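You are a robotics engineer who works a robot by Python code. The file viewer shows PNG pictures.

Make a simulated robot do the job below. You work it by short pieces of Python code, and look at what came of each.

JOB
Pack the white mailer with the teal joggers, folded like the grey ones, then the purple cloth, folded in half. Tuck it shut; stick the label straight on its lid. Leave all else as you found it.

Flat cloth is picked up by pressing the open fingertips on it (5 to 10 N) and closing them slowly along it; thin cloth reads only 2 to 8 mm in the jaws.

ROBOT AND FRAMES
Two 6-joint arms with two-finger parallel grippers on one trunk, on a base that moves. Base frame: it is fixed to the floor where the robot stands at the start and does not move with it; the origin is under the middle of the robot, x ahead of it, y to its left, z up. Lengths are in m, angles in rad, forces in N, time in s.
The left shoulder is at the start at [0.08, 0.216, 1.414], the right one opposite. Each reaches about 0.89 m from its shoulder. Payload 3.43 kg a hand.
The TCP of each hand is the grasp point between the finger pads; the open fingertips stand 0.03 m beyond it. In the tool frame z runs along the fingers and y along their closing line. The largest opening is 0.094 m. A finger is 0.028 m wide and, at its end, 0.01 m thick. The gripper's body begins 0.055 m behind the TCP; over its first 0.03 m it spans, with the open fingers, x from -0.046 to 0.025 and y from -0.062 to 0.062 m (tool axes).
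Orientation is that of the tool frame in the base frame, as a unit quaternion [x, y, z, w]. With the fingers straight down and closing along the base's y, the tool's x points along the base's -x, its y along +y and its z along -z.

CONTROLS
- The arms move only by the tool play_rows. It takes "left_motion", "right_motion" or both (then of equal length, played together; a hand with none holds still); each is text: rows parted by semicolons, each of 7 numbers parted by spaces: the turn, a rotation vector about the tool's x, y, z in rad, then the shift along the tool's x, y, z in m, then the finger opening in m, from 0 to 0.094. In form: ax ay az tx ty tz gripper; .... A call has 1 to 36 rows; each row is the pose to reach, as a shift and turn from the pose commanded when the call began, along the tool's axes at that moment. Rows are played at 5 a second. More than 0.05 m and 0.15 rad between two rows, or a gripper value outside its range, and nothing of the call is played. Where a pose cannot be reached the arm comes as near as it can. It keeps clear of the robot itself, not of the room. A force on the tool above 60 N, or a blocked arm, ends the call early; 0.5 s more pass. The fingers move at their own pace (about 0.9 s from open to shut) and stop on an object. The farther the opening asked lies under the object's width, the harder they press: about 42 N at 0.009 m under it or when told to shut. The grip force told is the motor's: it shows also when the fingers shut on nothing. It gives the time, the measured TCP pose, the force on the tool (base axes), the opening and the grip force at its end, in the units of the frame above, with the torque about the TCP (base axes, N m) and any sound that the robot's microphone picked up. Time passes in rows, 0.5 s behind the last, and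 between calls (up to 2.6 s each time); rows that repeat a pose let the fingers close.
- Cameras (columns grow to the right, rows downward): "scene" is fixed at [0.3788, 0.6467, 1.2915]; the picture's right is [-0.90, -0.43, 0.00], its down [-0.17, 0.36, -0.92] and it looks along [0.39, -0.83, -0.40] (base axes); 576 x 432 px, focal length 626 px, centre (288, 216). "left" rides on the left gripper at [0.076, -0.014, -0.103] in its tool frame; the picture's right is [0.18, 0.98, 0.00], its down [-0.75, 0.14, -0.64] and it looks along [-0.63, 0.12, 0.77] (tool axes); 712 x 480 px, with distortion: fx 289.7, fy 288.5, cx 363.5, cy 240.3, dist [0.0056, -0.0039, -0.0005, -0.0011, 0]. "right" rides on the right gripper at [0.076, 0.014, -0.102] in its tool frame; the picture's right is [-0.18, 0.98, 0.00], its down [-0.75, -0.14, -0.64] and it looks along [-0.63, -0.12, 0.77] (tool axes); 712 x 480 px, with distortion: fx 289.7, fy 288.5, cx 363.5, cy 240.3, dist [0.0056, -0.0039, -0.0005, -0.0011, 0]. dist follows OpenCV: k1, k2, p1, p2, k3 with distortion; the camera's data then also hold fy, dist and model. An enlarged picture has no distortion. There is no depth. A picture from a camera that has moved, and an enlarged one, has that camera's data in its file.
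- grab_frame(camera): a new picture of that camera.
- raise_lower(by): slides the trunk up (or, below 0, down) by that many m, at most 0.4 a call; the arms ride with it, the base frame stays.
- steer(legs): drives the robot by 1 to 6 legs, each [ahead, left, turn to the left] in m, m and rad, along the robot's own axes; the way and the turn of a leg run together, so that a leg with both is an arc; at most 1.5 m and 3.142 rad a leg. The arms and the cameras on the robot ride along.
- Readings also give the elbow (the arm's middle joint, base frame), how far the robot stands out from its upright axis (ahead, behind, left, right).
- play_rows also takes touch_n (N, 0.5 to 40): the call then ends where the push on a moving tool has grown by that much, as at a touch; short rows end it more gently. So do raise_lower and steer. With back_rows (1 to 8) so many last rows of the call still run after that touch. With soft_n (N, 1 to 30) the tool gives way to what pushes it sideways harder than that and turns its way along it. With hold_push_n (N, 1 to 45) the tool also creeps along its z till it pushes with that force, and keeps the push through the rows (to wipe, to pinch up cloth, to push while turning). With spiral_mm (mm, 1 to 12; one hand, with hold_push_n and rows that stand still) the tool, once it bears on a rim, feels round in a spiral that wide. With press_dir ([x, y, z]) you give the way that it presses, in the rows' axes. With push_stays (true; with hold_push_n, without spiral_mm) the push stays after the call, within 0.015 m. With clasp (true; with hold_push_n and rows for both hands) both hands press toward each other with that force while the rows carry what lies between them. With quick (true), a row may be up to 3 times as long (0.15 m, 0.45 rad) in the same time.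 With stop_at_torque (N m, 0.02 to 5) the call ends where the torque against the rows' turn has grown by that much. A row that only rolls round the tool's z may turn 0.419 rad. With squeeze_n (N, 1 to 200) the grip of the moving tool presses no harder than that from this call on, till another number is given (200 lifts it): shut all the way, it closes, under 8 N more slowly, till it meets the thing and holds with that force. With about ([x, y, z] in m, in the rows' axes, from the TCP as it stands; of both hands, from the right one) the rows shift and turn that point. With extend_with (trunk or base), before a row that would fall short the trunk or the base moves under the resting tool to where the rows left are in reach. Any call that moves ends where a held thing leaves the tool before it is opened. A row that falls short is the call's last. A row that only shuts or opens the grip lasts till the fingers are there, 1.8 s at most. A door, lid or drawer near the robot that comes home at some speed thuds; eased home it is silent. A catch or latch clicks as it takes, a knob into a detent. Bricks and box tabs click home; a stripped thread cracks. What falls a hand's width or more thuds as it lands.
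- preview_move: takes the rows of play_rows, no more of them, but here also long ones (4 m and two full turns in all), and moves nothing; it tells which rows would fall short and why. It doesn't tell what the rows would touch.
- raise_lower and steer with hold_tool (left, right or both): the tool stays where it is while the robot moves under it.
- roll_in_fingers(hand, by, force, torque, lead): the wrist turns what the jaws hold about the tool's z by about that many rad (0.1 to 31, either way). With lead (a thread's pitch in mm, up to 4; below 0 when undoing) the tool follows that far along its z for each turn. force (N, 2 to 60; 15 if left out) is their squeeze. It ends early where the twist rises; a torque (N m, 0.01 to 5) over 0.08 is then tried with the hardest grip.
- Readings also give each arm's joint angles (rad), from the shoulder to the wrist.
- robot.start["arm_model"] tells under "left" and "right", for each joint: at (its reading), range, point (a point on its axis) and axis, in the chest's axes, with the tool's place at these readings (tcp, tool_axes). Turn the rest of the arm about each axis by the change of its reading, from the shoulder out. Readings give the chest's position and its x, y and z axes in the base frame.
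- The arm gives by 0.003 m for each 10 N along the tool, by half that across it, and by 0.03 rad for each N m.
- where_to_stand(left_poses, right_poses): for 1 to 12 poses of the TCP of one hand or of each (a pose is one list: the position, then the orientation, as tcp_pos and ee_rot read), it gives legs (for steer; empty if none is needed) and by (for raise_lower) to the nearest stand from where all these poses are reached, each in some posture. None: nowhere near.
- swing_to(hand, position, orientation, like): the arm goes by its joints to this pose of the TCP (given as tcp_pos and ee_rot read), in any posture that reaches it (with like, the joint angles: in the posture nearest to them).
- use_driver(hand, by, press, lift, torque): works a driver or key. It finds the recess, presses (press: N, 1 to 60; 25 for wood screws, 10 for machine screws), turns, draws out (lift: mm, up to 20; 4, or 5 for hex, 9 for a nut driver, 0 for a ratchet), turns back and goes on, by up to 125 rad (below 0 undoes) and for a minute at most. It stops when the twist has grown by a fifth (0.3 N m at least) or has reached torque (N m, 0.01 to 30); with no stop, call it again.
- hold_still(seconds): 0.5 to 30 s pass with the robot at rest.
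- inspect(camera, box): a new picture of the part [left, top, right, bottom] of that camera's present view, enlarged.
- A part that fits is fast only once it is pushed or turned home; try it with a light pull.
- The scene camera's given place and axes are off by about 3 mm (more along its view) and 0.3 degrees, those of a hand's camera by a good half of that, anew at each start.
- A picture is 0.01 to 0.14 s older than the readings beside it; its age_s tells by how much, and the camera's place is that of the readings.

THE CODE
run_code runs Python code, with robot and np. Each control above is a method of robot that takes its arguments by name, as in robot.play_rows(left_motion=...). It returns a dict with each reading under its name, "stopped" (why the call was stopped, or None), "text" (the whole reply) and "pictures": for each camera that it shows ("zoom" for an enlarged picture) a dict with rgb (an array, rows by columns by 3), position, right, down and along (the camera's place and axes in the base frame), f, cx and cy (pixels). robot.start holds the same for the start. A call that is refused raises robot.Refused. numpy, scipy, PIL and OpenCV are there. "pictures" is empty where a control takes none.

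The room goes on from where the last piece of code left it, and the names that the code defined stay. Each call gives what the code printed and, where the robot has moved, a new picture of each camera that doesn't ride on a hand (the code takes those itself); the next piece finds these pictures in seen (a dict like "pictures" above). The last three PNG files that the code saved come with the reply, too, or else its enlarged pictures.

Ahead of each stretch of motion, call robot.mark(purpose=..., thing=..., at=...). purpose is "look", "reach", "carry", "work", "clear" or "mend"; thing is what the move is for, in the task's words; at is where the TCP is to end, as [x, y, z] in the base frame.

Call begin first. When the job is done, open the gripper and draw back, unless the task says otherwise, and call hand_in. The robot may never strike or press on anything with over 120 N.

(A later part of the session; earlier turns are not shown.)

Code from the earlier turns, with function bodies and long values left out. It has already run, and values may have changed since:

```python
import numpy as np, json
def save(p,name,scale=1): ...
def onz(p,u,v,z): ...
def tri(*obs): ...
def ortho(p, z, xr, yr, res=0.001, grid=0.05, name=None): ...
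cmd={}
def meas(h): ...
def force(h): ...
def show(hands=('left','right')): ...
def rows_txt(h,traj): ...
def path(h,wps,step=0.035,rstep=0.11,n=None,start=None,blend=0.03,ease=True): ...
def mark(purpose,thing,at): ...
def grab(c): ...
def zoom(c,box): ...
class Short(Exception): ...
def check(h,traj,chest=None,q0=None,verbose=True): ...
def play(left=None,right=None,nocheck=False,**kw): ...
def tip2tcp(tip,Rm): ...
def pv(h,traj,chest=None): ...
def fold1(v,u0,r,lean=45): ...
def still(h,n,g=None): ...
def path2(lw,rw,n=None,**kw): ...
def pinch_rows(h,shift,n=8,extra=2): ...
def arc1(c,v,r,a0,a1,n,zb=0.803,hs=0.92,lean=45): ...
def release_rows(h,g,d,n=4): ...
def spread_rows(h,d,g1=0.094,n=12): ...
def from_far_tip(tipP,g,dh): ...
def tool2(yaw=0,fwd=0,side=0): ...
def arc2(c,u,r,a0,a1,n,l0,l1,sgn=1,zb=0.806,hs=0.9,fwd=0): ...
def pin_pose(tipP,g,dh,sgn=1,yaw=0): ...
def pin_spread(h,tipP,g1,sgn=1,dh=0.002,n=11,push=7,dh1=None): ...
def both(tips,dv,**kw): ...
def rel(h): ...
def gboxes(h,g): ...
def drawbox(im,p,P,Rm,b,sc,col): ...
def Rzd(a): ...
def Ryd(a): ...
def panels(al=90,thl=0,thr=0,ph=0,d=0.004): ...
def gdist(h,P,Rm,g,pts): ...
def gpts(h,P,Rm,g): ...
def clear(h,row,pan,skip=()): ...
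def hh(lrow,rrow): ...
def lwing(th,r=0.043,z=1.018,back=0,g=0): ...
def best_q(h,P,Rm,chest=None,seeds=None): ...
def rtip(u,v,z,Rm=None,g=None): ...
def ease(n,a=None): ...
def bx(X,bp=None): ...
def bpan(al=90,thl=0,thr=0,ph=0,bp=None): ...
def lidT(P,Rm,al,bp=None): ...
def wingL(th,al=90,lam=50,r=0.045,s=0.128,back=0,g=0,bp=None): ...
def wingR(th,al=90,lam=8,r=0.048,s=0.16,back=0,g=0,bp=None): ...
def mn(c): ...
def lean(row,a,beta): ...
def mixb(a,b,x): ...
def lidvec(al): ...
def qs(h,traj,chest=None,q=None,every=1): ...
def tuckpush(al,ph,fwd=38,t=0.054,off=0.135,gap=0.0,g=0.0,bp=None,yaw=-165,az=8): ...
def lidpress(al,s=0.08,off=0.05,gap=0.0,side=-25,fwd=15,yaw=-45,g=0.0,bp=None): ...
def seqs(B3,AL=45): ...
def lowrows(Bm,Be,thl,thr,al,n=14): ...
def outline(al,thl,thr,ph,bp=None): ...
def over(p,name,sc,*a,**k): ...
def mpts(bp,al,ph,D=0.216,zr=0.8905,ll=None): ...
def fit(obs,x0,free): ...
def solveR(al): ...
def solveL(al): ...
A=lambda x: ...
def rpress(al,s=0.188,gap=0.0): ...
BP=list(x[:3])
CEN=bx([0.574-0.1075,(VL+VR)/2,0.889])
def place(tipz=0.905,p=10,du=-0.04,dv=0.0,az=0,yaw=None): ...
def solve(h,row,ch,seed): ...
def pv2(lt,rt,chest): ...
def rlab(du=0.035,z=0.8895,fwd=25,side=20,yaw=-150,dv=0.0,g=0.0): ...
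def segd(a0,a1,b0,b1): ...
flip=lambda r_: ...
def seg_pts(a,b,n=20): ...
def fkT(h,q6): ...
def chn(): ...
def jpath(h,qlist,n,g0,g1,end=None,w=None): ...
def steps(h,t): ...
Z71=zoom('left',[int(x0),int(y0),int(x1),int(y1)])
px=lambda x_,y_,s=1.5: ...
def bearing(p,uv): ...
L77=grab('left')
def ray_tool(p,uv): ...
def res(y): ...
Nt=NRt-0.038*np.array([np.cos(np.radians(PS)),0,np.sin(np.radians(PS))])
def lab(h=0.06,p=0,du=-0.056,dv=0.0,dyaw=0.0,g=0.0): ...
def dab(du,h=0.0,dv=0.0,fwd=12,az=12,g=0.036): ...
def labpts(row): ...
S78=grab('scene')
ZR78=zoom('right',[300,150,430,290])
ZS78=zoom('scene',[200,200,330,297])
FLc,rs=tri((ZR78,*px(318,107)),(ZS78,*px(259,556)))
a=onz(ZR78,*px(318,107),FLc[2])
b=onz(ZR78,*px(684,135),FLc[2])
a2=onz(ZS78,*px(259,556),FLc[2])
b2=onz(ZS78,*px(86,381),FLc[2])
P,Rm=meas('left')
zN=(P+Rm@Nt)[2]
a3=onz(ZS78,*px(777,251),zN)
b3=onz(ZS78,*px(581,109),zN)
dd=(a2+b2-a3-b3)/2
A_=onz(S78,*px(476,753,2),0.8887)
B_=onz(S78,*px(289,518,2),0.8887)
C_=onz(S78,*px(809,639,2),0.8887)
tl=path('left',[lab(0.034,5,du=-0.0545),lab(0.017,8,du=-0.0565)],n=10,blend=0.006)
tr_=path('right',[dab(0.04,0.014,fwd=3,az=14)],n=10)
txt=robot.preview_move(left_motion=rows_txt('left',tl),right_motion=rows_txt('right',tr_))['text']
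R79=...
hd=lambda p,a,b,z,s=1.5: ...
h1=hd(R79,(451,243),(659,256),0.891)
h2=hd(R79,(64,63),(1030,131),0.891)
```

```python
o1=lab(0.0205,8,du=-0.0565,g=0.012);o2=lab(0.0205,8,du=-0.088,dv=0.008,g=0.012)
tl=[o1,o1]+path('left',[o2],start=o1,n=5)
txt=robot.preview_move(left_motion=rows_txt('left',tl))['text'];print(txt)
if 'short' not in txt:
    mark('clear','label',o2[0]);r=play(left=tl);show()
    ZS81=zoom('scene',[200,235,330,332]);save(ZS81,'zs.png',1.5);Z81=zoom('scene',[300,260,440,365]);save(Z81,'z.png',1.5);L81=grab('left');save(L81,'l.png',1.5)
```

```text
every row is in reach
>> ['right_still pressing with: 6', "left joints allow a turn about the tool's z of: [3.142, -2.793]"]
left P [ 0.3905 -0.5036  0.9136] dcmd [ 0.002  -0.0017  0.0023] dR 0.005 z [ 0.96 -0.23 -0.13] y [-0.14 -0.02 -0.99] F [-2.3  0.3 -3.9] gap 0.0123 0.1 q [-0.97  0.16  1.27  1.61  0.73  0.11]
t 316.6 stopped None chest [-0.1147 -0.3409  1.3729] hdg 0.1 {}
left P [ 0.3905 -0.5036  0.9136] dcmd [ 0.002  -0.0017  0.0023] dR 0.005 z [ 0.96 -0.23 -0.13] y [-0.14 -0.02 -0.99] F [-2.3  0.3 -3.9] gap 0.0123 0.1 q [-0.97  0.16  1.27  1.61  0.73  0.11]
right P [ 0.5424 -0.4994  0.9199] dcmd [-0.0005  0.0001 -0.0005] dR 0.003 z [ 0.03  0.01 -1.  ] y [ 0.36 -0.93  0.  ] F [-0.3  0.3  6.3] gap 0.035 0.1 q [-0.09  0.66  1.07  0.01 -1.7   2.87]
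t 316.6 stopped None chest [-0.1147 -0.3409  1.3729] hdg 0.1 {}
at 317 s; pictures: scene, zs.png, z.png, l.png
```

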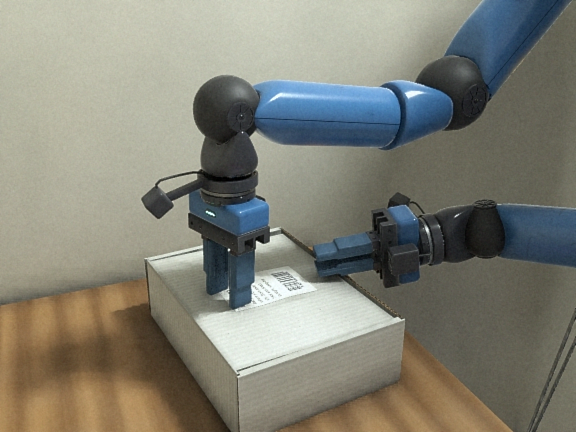

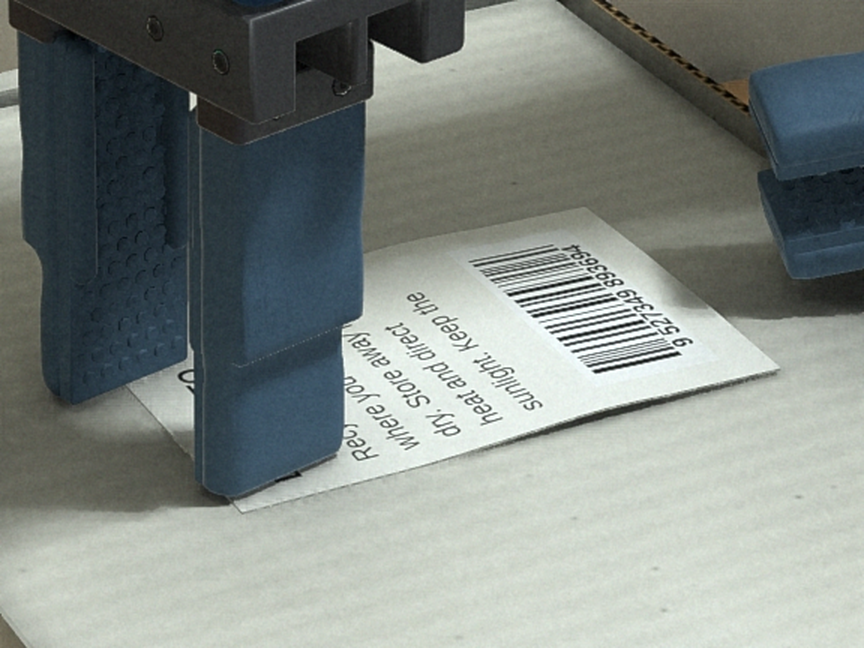

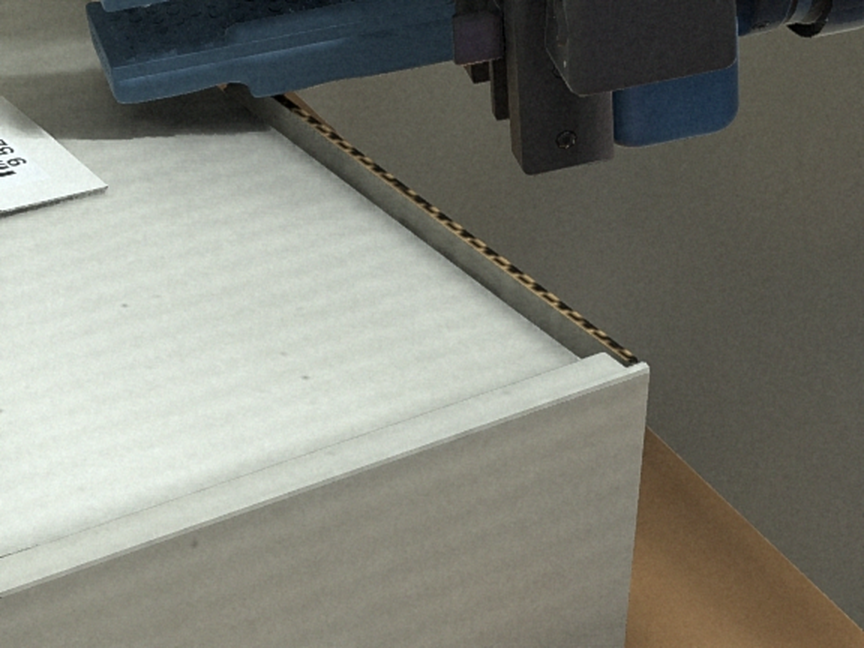

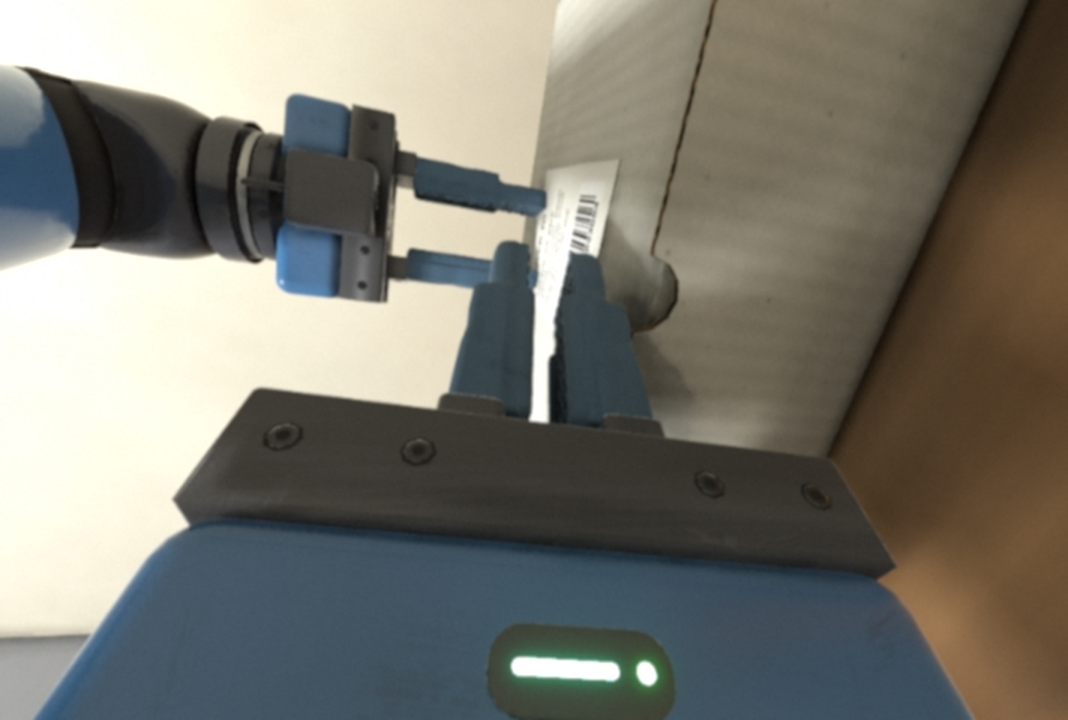

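```python
cmd['right']=meas('right')
Pl,Rl=cmd['left']
tl=path('left',[(Pl+[-0.005,0.03,0.02],Rl,0.03),(np.array([0.40,-0.27,0.97]),Rzd(10)@Rl,0.07)],step=0.03,blend=0.015)
n_=len(tl);k=7
tr_=path('right',[dab(0.036,0.012,fwd=2,az=14),dab(0.006,0.012,fwd=1,az=14),dab(0.004,0.004,fwd=1,az=14)],n=n_,blend=0.005)
print(n_,min(hh(a,b) for a,b in zip(tl,tr_)),min(mn(clear('left',a,bpan(-1,90,90,90))) for a in tl))
txt=robot.preview_move(left_motion=rows_txt('left',tl),right_motion=rows_txt('right',tr_))['text'];print(txt)
if 'short' not in txt:
    p1=dab(0.004,0.001,fwd=1,az=14);mark('work','label',p1[0]);r=play(left=tl,right=tr_,nocheck=True)
    r=play(right=[p1]*5,hold_push_n=6)
    print('tip z',(meas('right')[0]+0.03*meas('right')[1][:,2])[2])
    ZS82=zoom('scene',[200,235,330,332]);save(ZS82,'zs.png',1.5);Z82=zoom('scene',[300,260,440,365]);save(Z82,'z.png',1.5)
```

```text
10 0.078 (0.003, 'rim', 'f+')
every row is in reach
>> ["left joints allow a turn about the tool's z of: [2.618, -3.316]", "right joints allow a turn about the tool's z of: [0.0, -5.76]"]
left P [ 0.4014 -0.2712  0.9714] dcmd [ 0.0014 -0.0012  0.0014] dR 0.008 z [ 0.99 -0.06 -0.13] y [-0.14 -0.05 -0.99] F [-2.9 -1.7 -4.1] gap 0.0707 0.1 q [-0.52 -0.24  1.89  2.    0.5  -0.36]
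right P [ 0.5064 -0.5036  0.9203] dcmd [-0.0004 -0.     -0.0029] dR 0.002 z [ 0.02  0.01 -1.  ] y [ 0.36 -0.93 -0.  ] F [ 1.6 -0.3  1.3] gap 0.035 0.1 q [-0.09  0.55  1.27  0.01 -1.8   2.87]
t 319.5 stopped None chest [-0.1137 -0.3409  1.3729] hdg 0.2 {}
>> ['left_mean force: [-0.25, -3.64, -5.3]', 'right_mean force: [0.94, -0.29, 5.77]', "right joints allow a turn about the tool's z of: [0.0, -5.76]"]
right P [ 0.5067 -0.5035  0.9188] dcmd [0. 0. 0.] dR 0.000 z [ 0.02  0.01 -1.  ] y [ 0.36 -0.93  0.  ] F [-0.5 -0.8  6. ] gap 0.035 0.1 q [-0.09  0.55  1.26  0.   -1.79  2.88]
t 320.7 stopped None chest [-0.1143 -0.3408  1.3729] hdg 0.1 {}
tip z 0.8888081508954496
at 321 s; pictures: scene, zs.png, z.png
```

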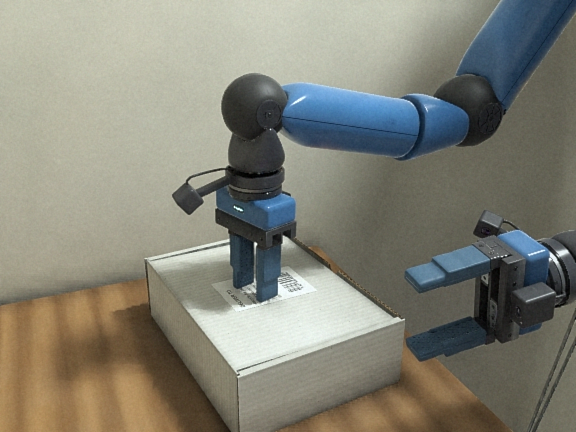

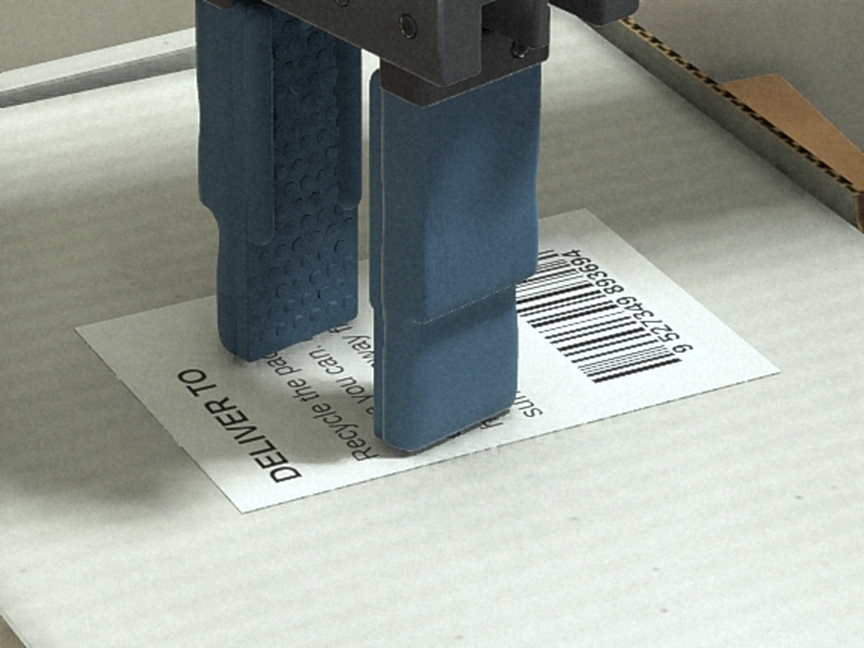

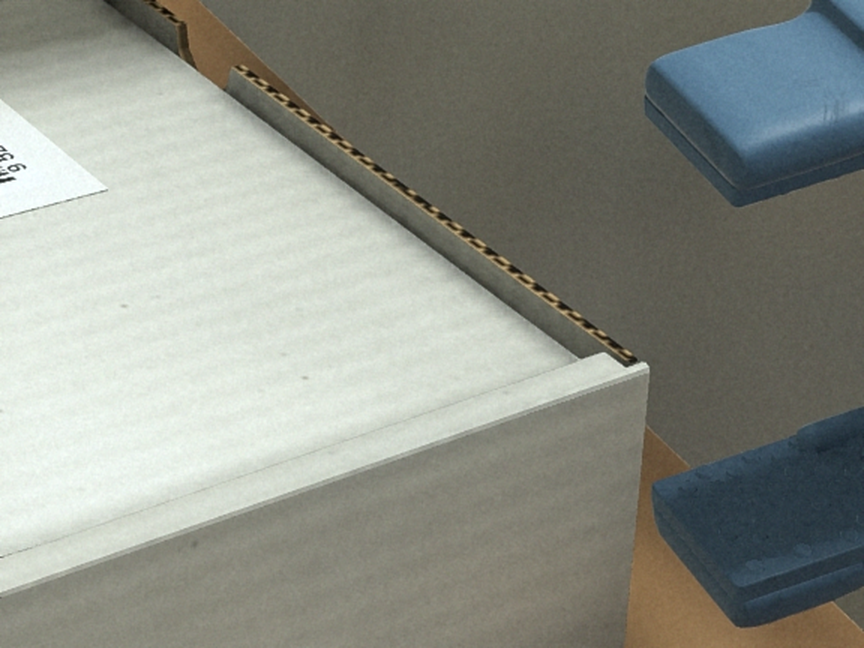

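```python
cmd['right']=meas('right')
p1=dab(-0.033,0.0,fwd=1,az=14)
tr_=path('right',[dab(0.0,0.012,fwd=1,az=14),dab(-0.031,0.012,fwd=1,az=14),dab(-0.033,0.003,fwd=1,az=14)],n=7,blend=0.005)
check('right',tr_+[p1]);mark('work','label',p1[0]);r=play(right=tr_)
r=play(right=[cmd['right']+(0.036,)]*7,hold_push_n=8)
print('tip z',(meas('right')[0]+0.03*meas('right')[1][:,2])[2])
ZS83=zoom('scene',[200,235,330,332]);save(ZS83,'zs.png',1.5);R83=grab('right');save(R83,'r.png',1.5)
```

```text
right n 8 err 0.0000 margins [1.78 1.6  1.12 2.86 0.12 0.13] maxdq 0.05 elbow [ 0.15 -0.54  1.06] [ 0.19 -0.54  1.08]
>> ["right joints allow a turn about the tool's z of: [0.0, -5.76]"]
right P [ 0.4698 -0.5079  0.9198] dcmd [-0.0003  0.0001 -0.0024] dR 0.005 z [ 0.01  0.01 -1.  ] y [ 0.36 -0.93 -0.  ] F [ 0.5 -0.8 -0.6] gap 0.035 0.0 q [-0.09  0.44  1.44  0.01 -1.87  2.87]
t 322.6 stopped None chest [-0.1137 -0.3409  1.3729] hdg 0.1 {}
>> ['left_mean force: [-0.83, -2.45, -4.2]', 'right_mean force: [-0.02, -1.37, 6.61]', "right joints allow a turn about the tool's z of: [0.0, -5.76]"]
right P [ 0.4702 -0.508   0.9177] dcmd [0. 0. 0.] dR 0.000 z [ 0.02  0.01 -1.  ] y [ 0.36 -0.93  0.  ] F [-1.2 -0.9  7.5] gap 0.035 0.1 q [-0.09  0.44  1.44  0.   -1.86  2.87]
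t 324.2 stopped None chest [-0.115  -0.3406  1.3729] hdg 0.1 {}
tip z 0.8877063602798522
at 324 s; pictures: scene, zs.png, r.png
```

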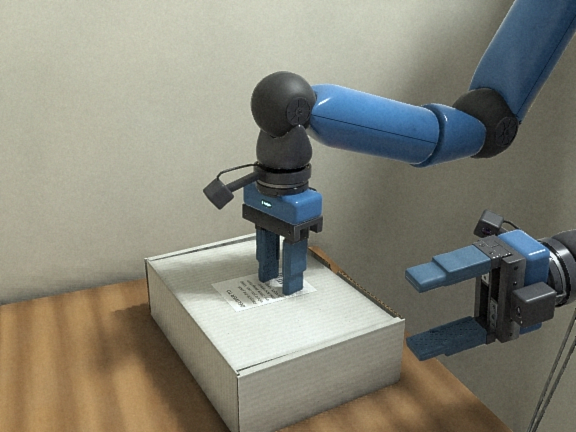

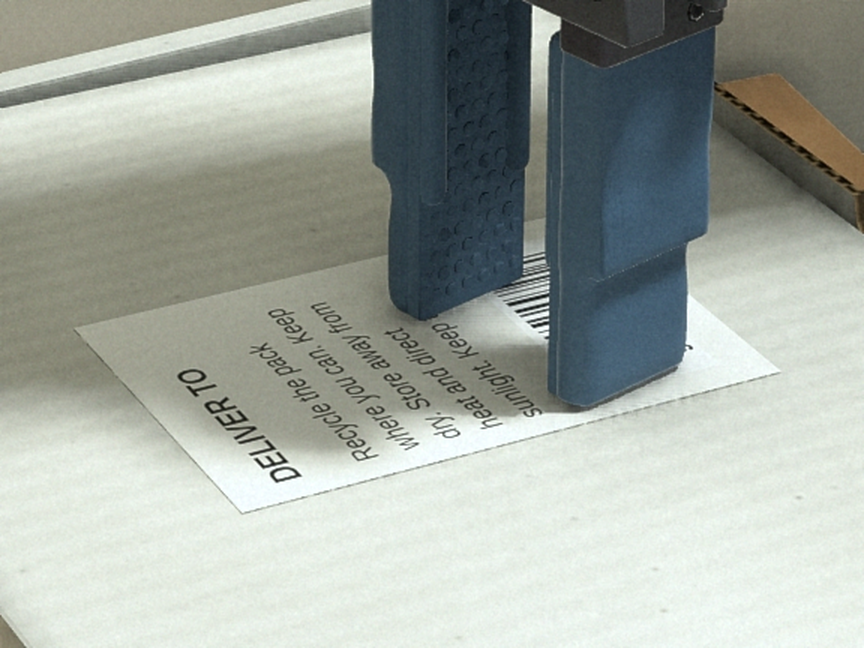

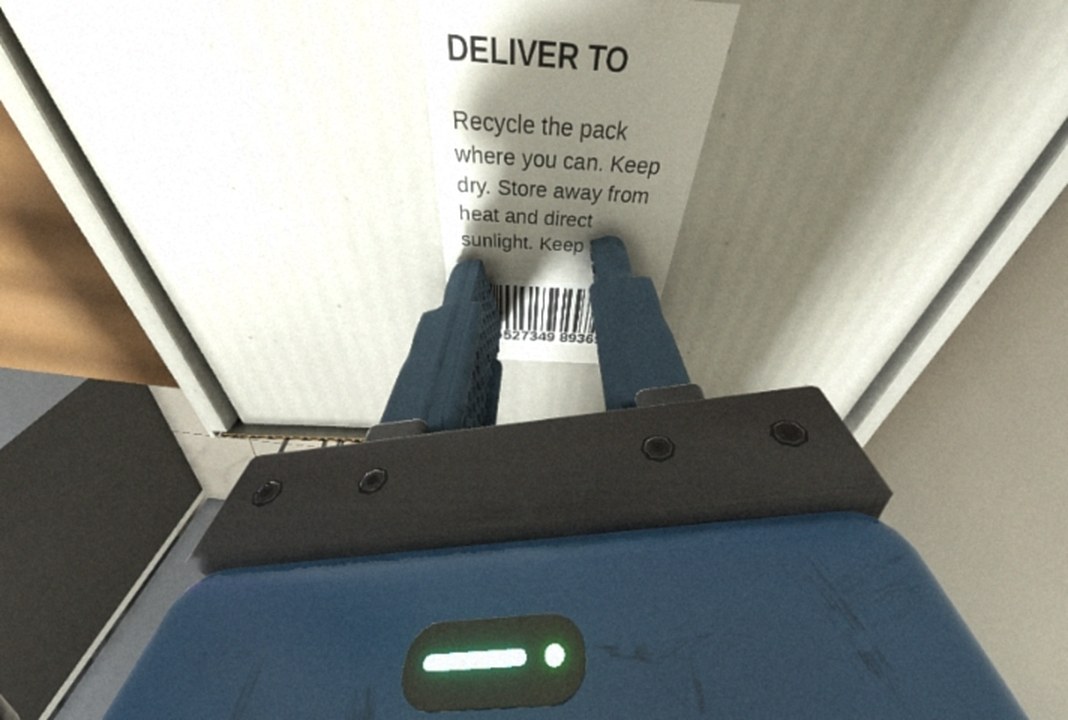

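```python
cmd['right']=meas('right');Pe,Re=cmd['right']
end=dab(-0.085,0.135,fwd=36,az=12,g=0.07)
t=path('right',[(Pe+[0,0,0.02],Re,0.036),end],step=0.028,blend=0.012)
check('right',t);print(min(hh((*cmd['left'],0.07),b) for b in t))
txt=robot.preview_move(right_motion=rows_txt('right',t))['text'];print(txt)
if 'short' not in txt:
    mark('clear','label',end[0]);r=play(right=t)
    S84=grab('scene');R84=grab('right');L84=grab('left');save(S84,'s.png',2);save(R84,'r.png',1.5);ortho(S84,0.889,(0.34,0.66),(-0.70,-0.32),0.0004,0.05,'or.png')
```

```text
right n 8 err 0.0000 margins [1.78 1.26 0.29 2.66 0.09 0.1 ] maxdq 0.17 elbow [ 0.04 -0.56  1.02] [ 0.16 -0.54  1.06]
0.131
every row is in reach
>> ["right joints allow a turn about the tool's z of: [0.0, -5.76]"]
right P [ 0.4015 -0.5209  1.0519] dcmd [ 0.0012 -0.0001 -0.0034] dR 0.008 z [ 0.55  0.19 -0.81] y [ 0.32 -0.95 -0.01] F [ 2.2  0.9 -0.4] gap 0.071 0.0 q [ 0.02  0.1   2.27  0.2  -1.78  2.9 ]
t 326.6 stopped None chest [-0.1136 -0.341   1.3729] hdg 0.1 {}
at 327 s; pictures: scene, s.png, r.png, or.png
```

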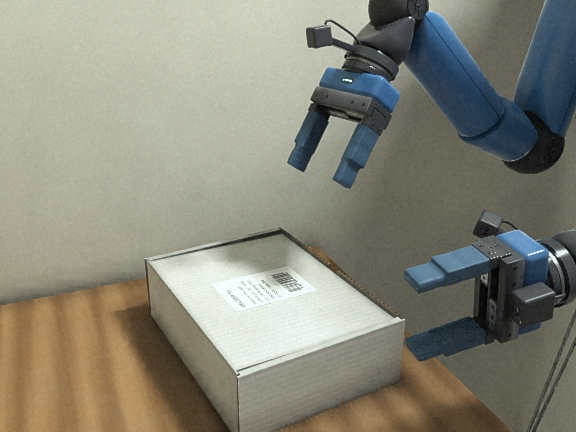

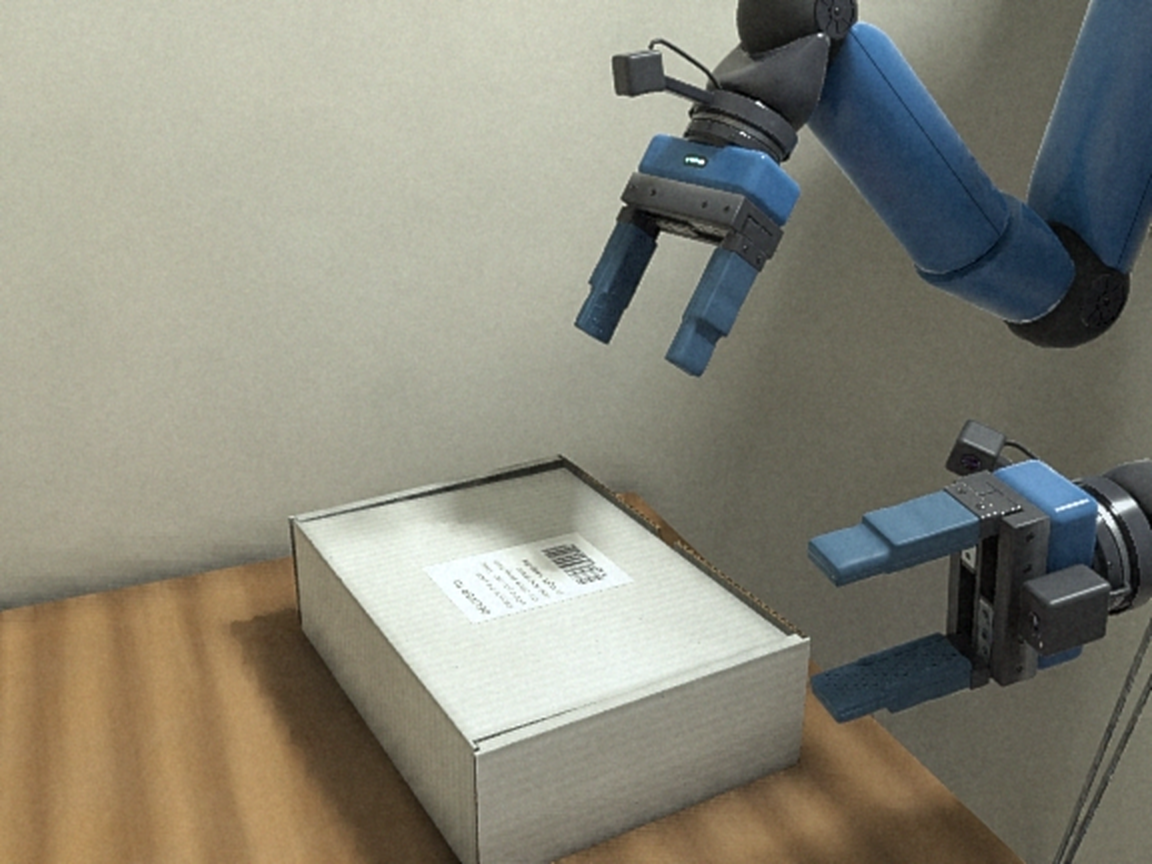

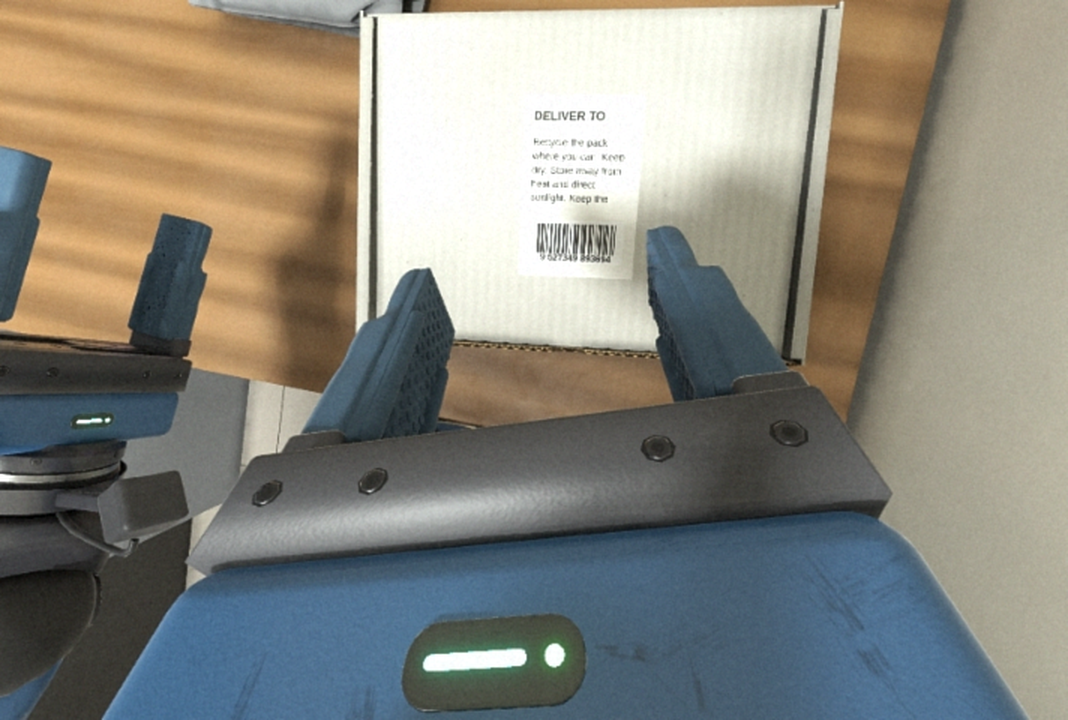

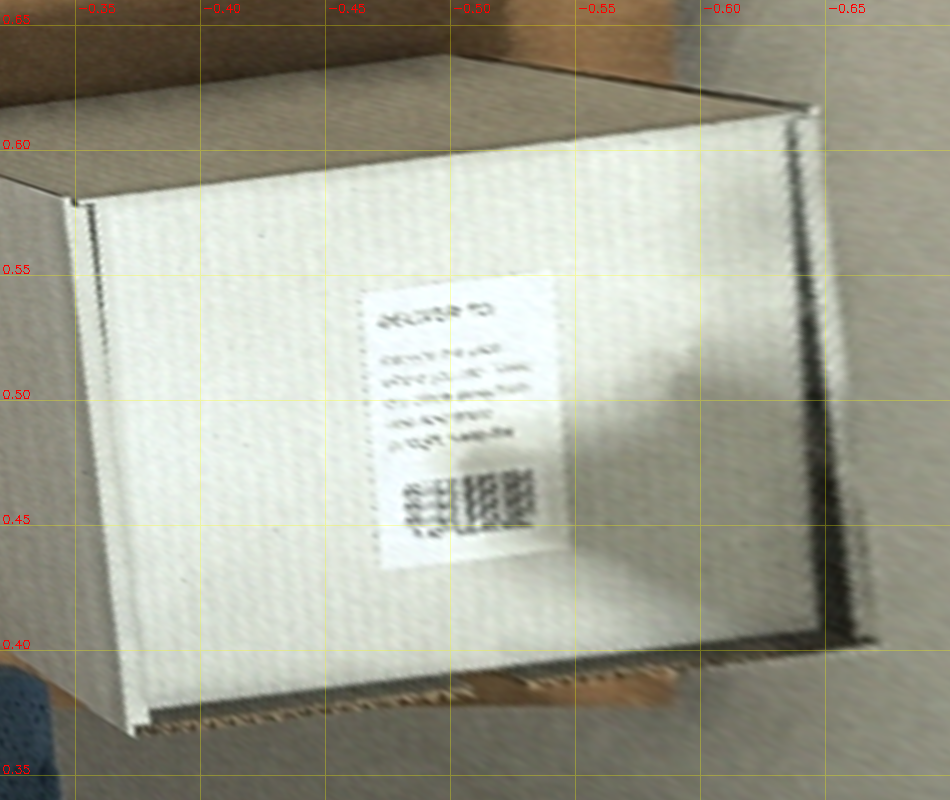

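```python
ZF=zoom('right',[320,45,460,205]);save(ZF,'zf.png',1.5);save(L84,'l.png',1.5)
print('lid back edge',hd(R84,(375,14),(826,7),0.891))
print('dispenser corner now/before',onz(L77,*px(749,177),0.8).round(3),onz(Z71,*px(982,47),0.8).round(3))
print('box centre moved',(CEN[:2]-[0.466,-0.5175]).round(3),'heading',round(BP[2],1))
ortho(R84,0.8895,(0.40,0.58),(-0.60,-0.42),0.00025,0.02,'or.png')
```

```text
lid back edge 6.927174189874563
dispenser corner now/before [ 0.763 -0.069  0.8  ] [ 0.76  -0.069  0.8  ]
box centre moved [0.026 0.009] heading 6.9
at 327 s; pictures: zf.png, l.png, or.png
```

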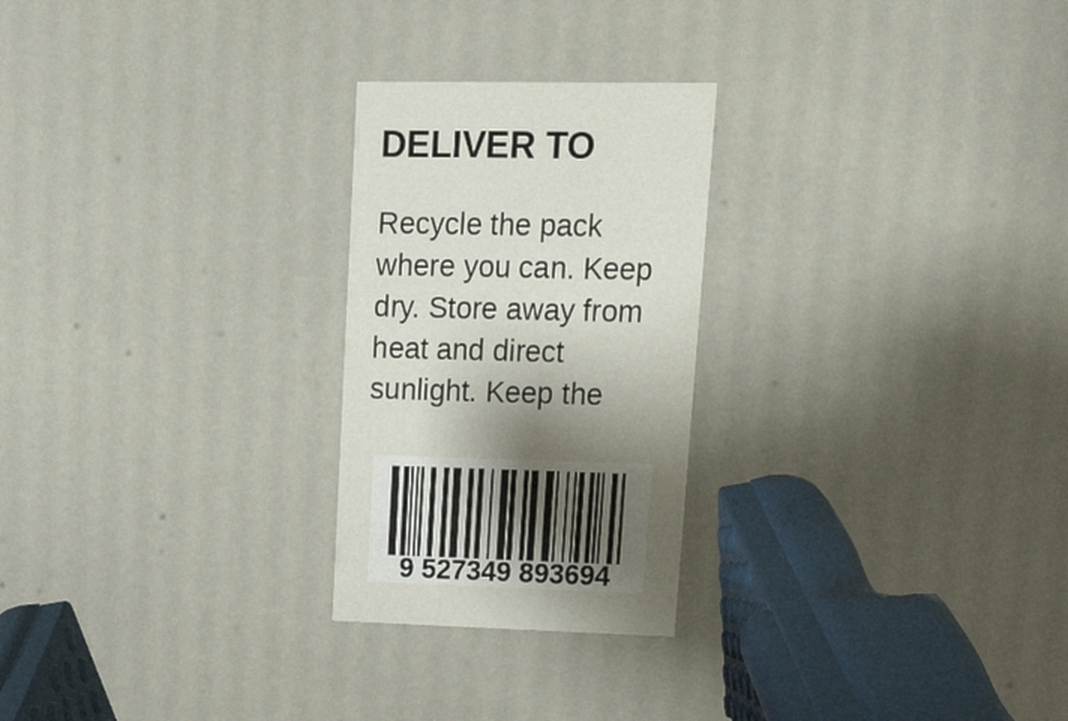

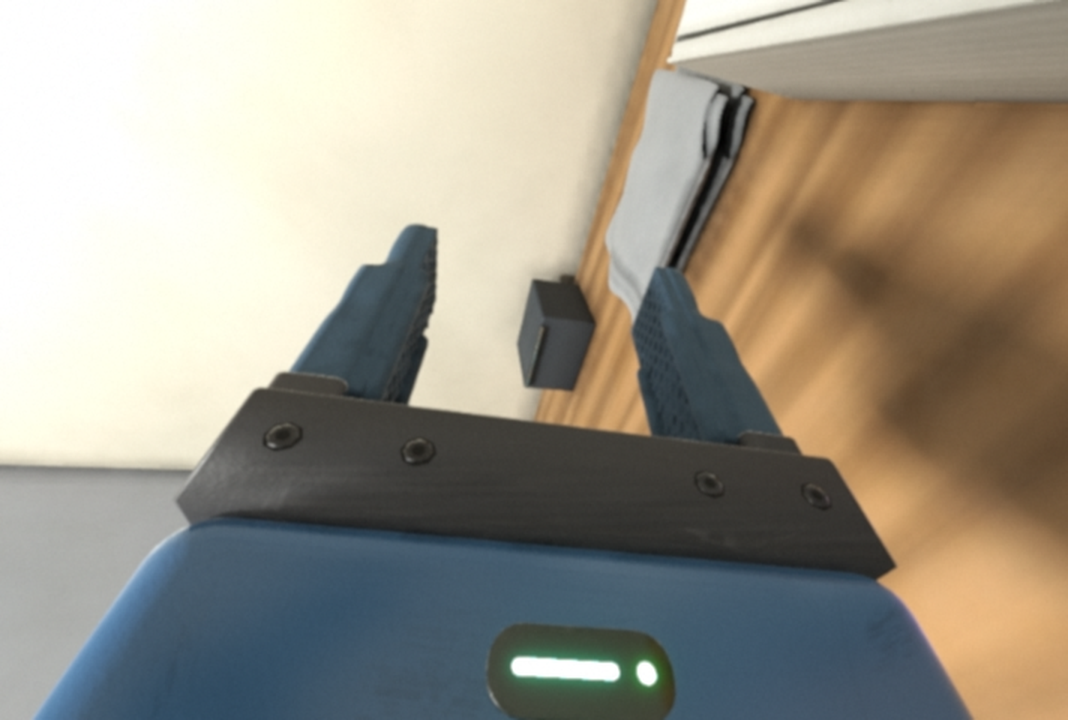

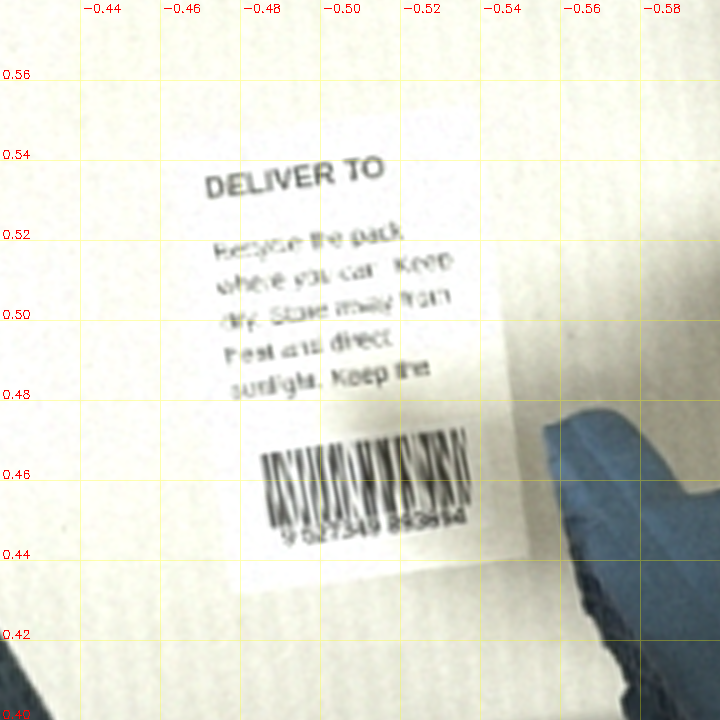

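```python
print('far',hd(ZF,(357,82),(717,83),0.8905),'near',hd(ZF,(332,620),(675,636),0.8875),'lid 6.93')
c=np.mean([onz(ZF,*px(*a),z_) for a,z_ in(((357,82),0.8905),((717,83),0.8905),((332,620),0.8875),((675,636),0.8875))],0);print((Rzd(-BP[2])@(c-CEN)).round(4))
```

```text
far 6.9397838799128095 near 6.9746376835038575 lid 6.93
[ 0.0004 -0.0004  0.    ]
at 327 s; pictures: none, as the robot has not moved
```

Request:
hand_in()

```text
Handed in.
```

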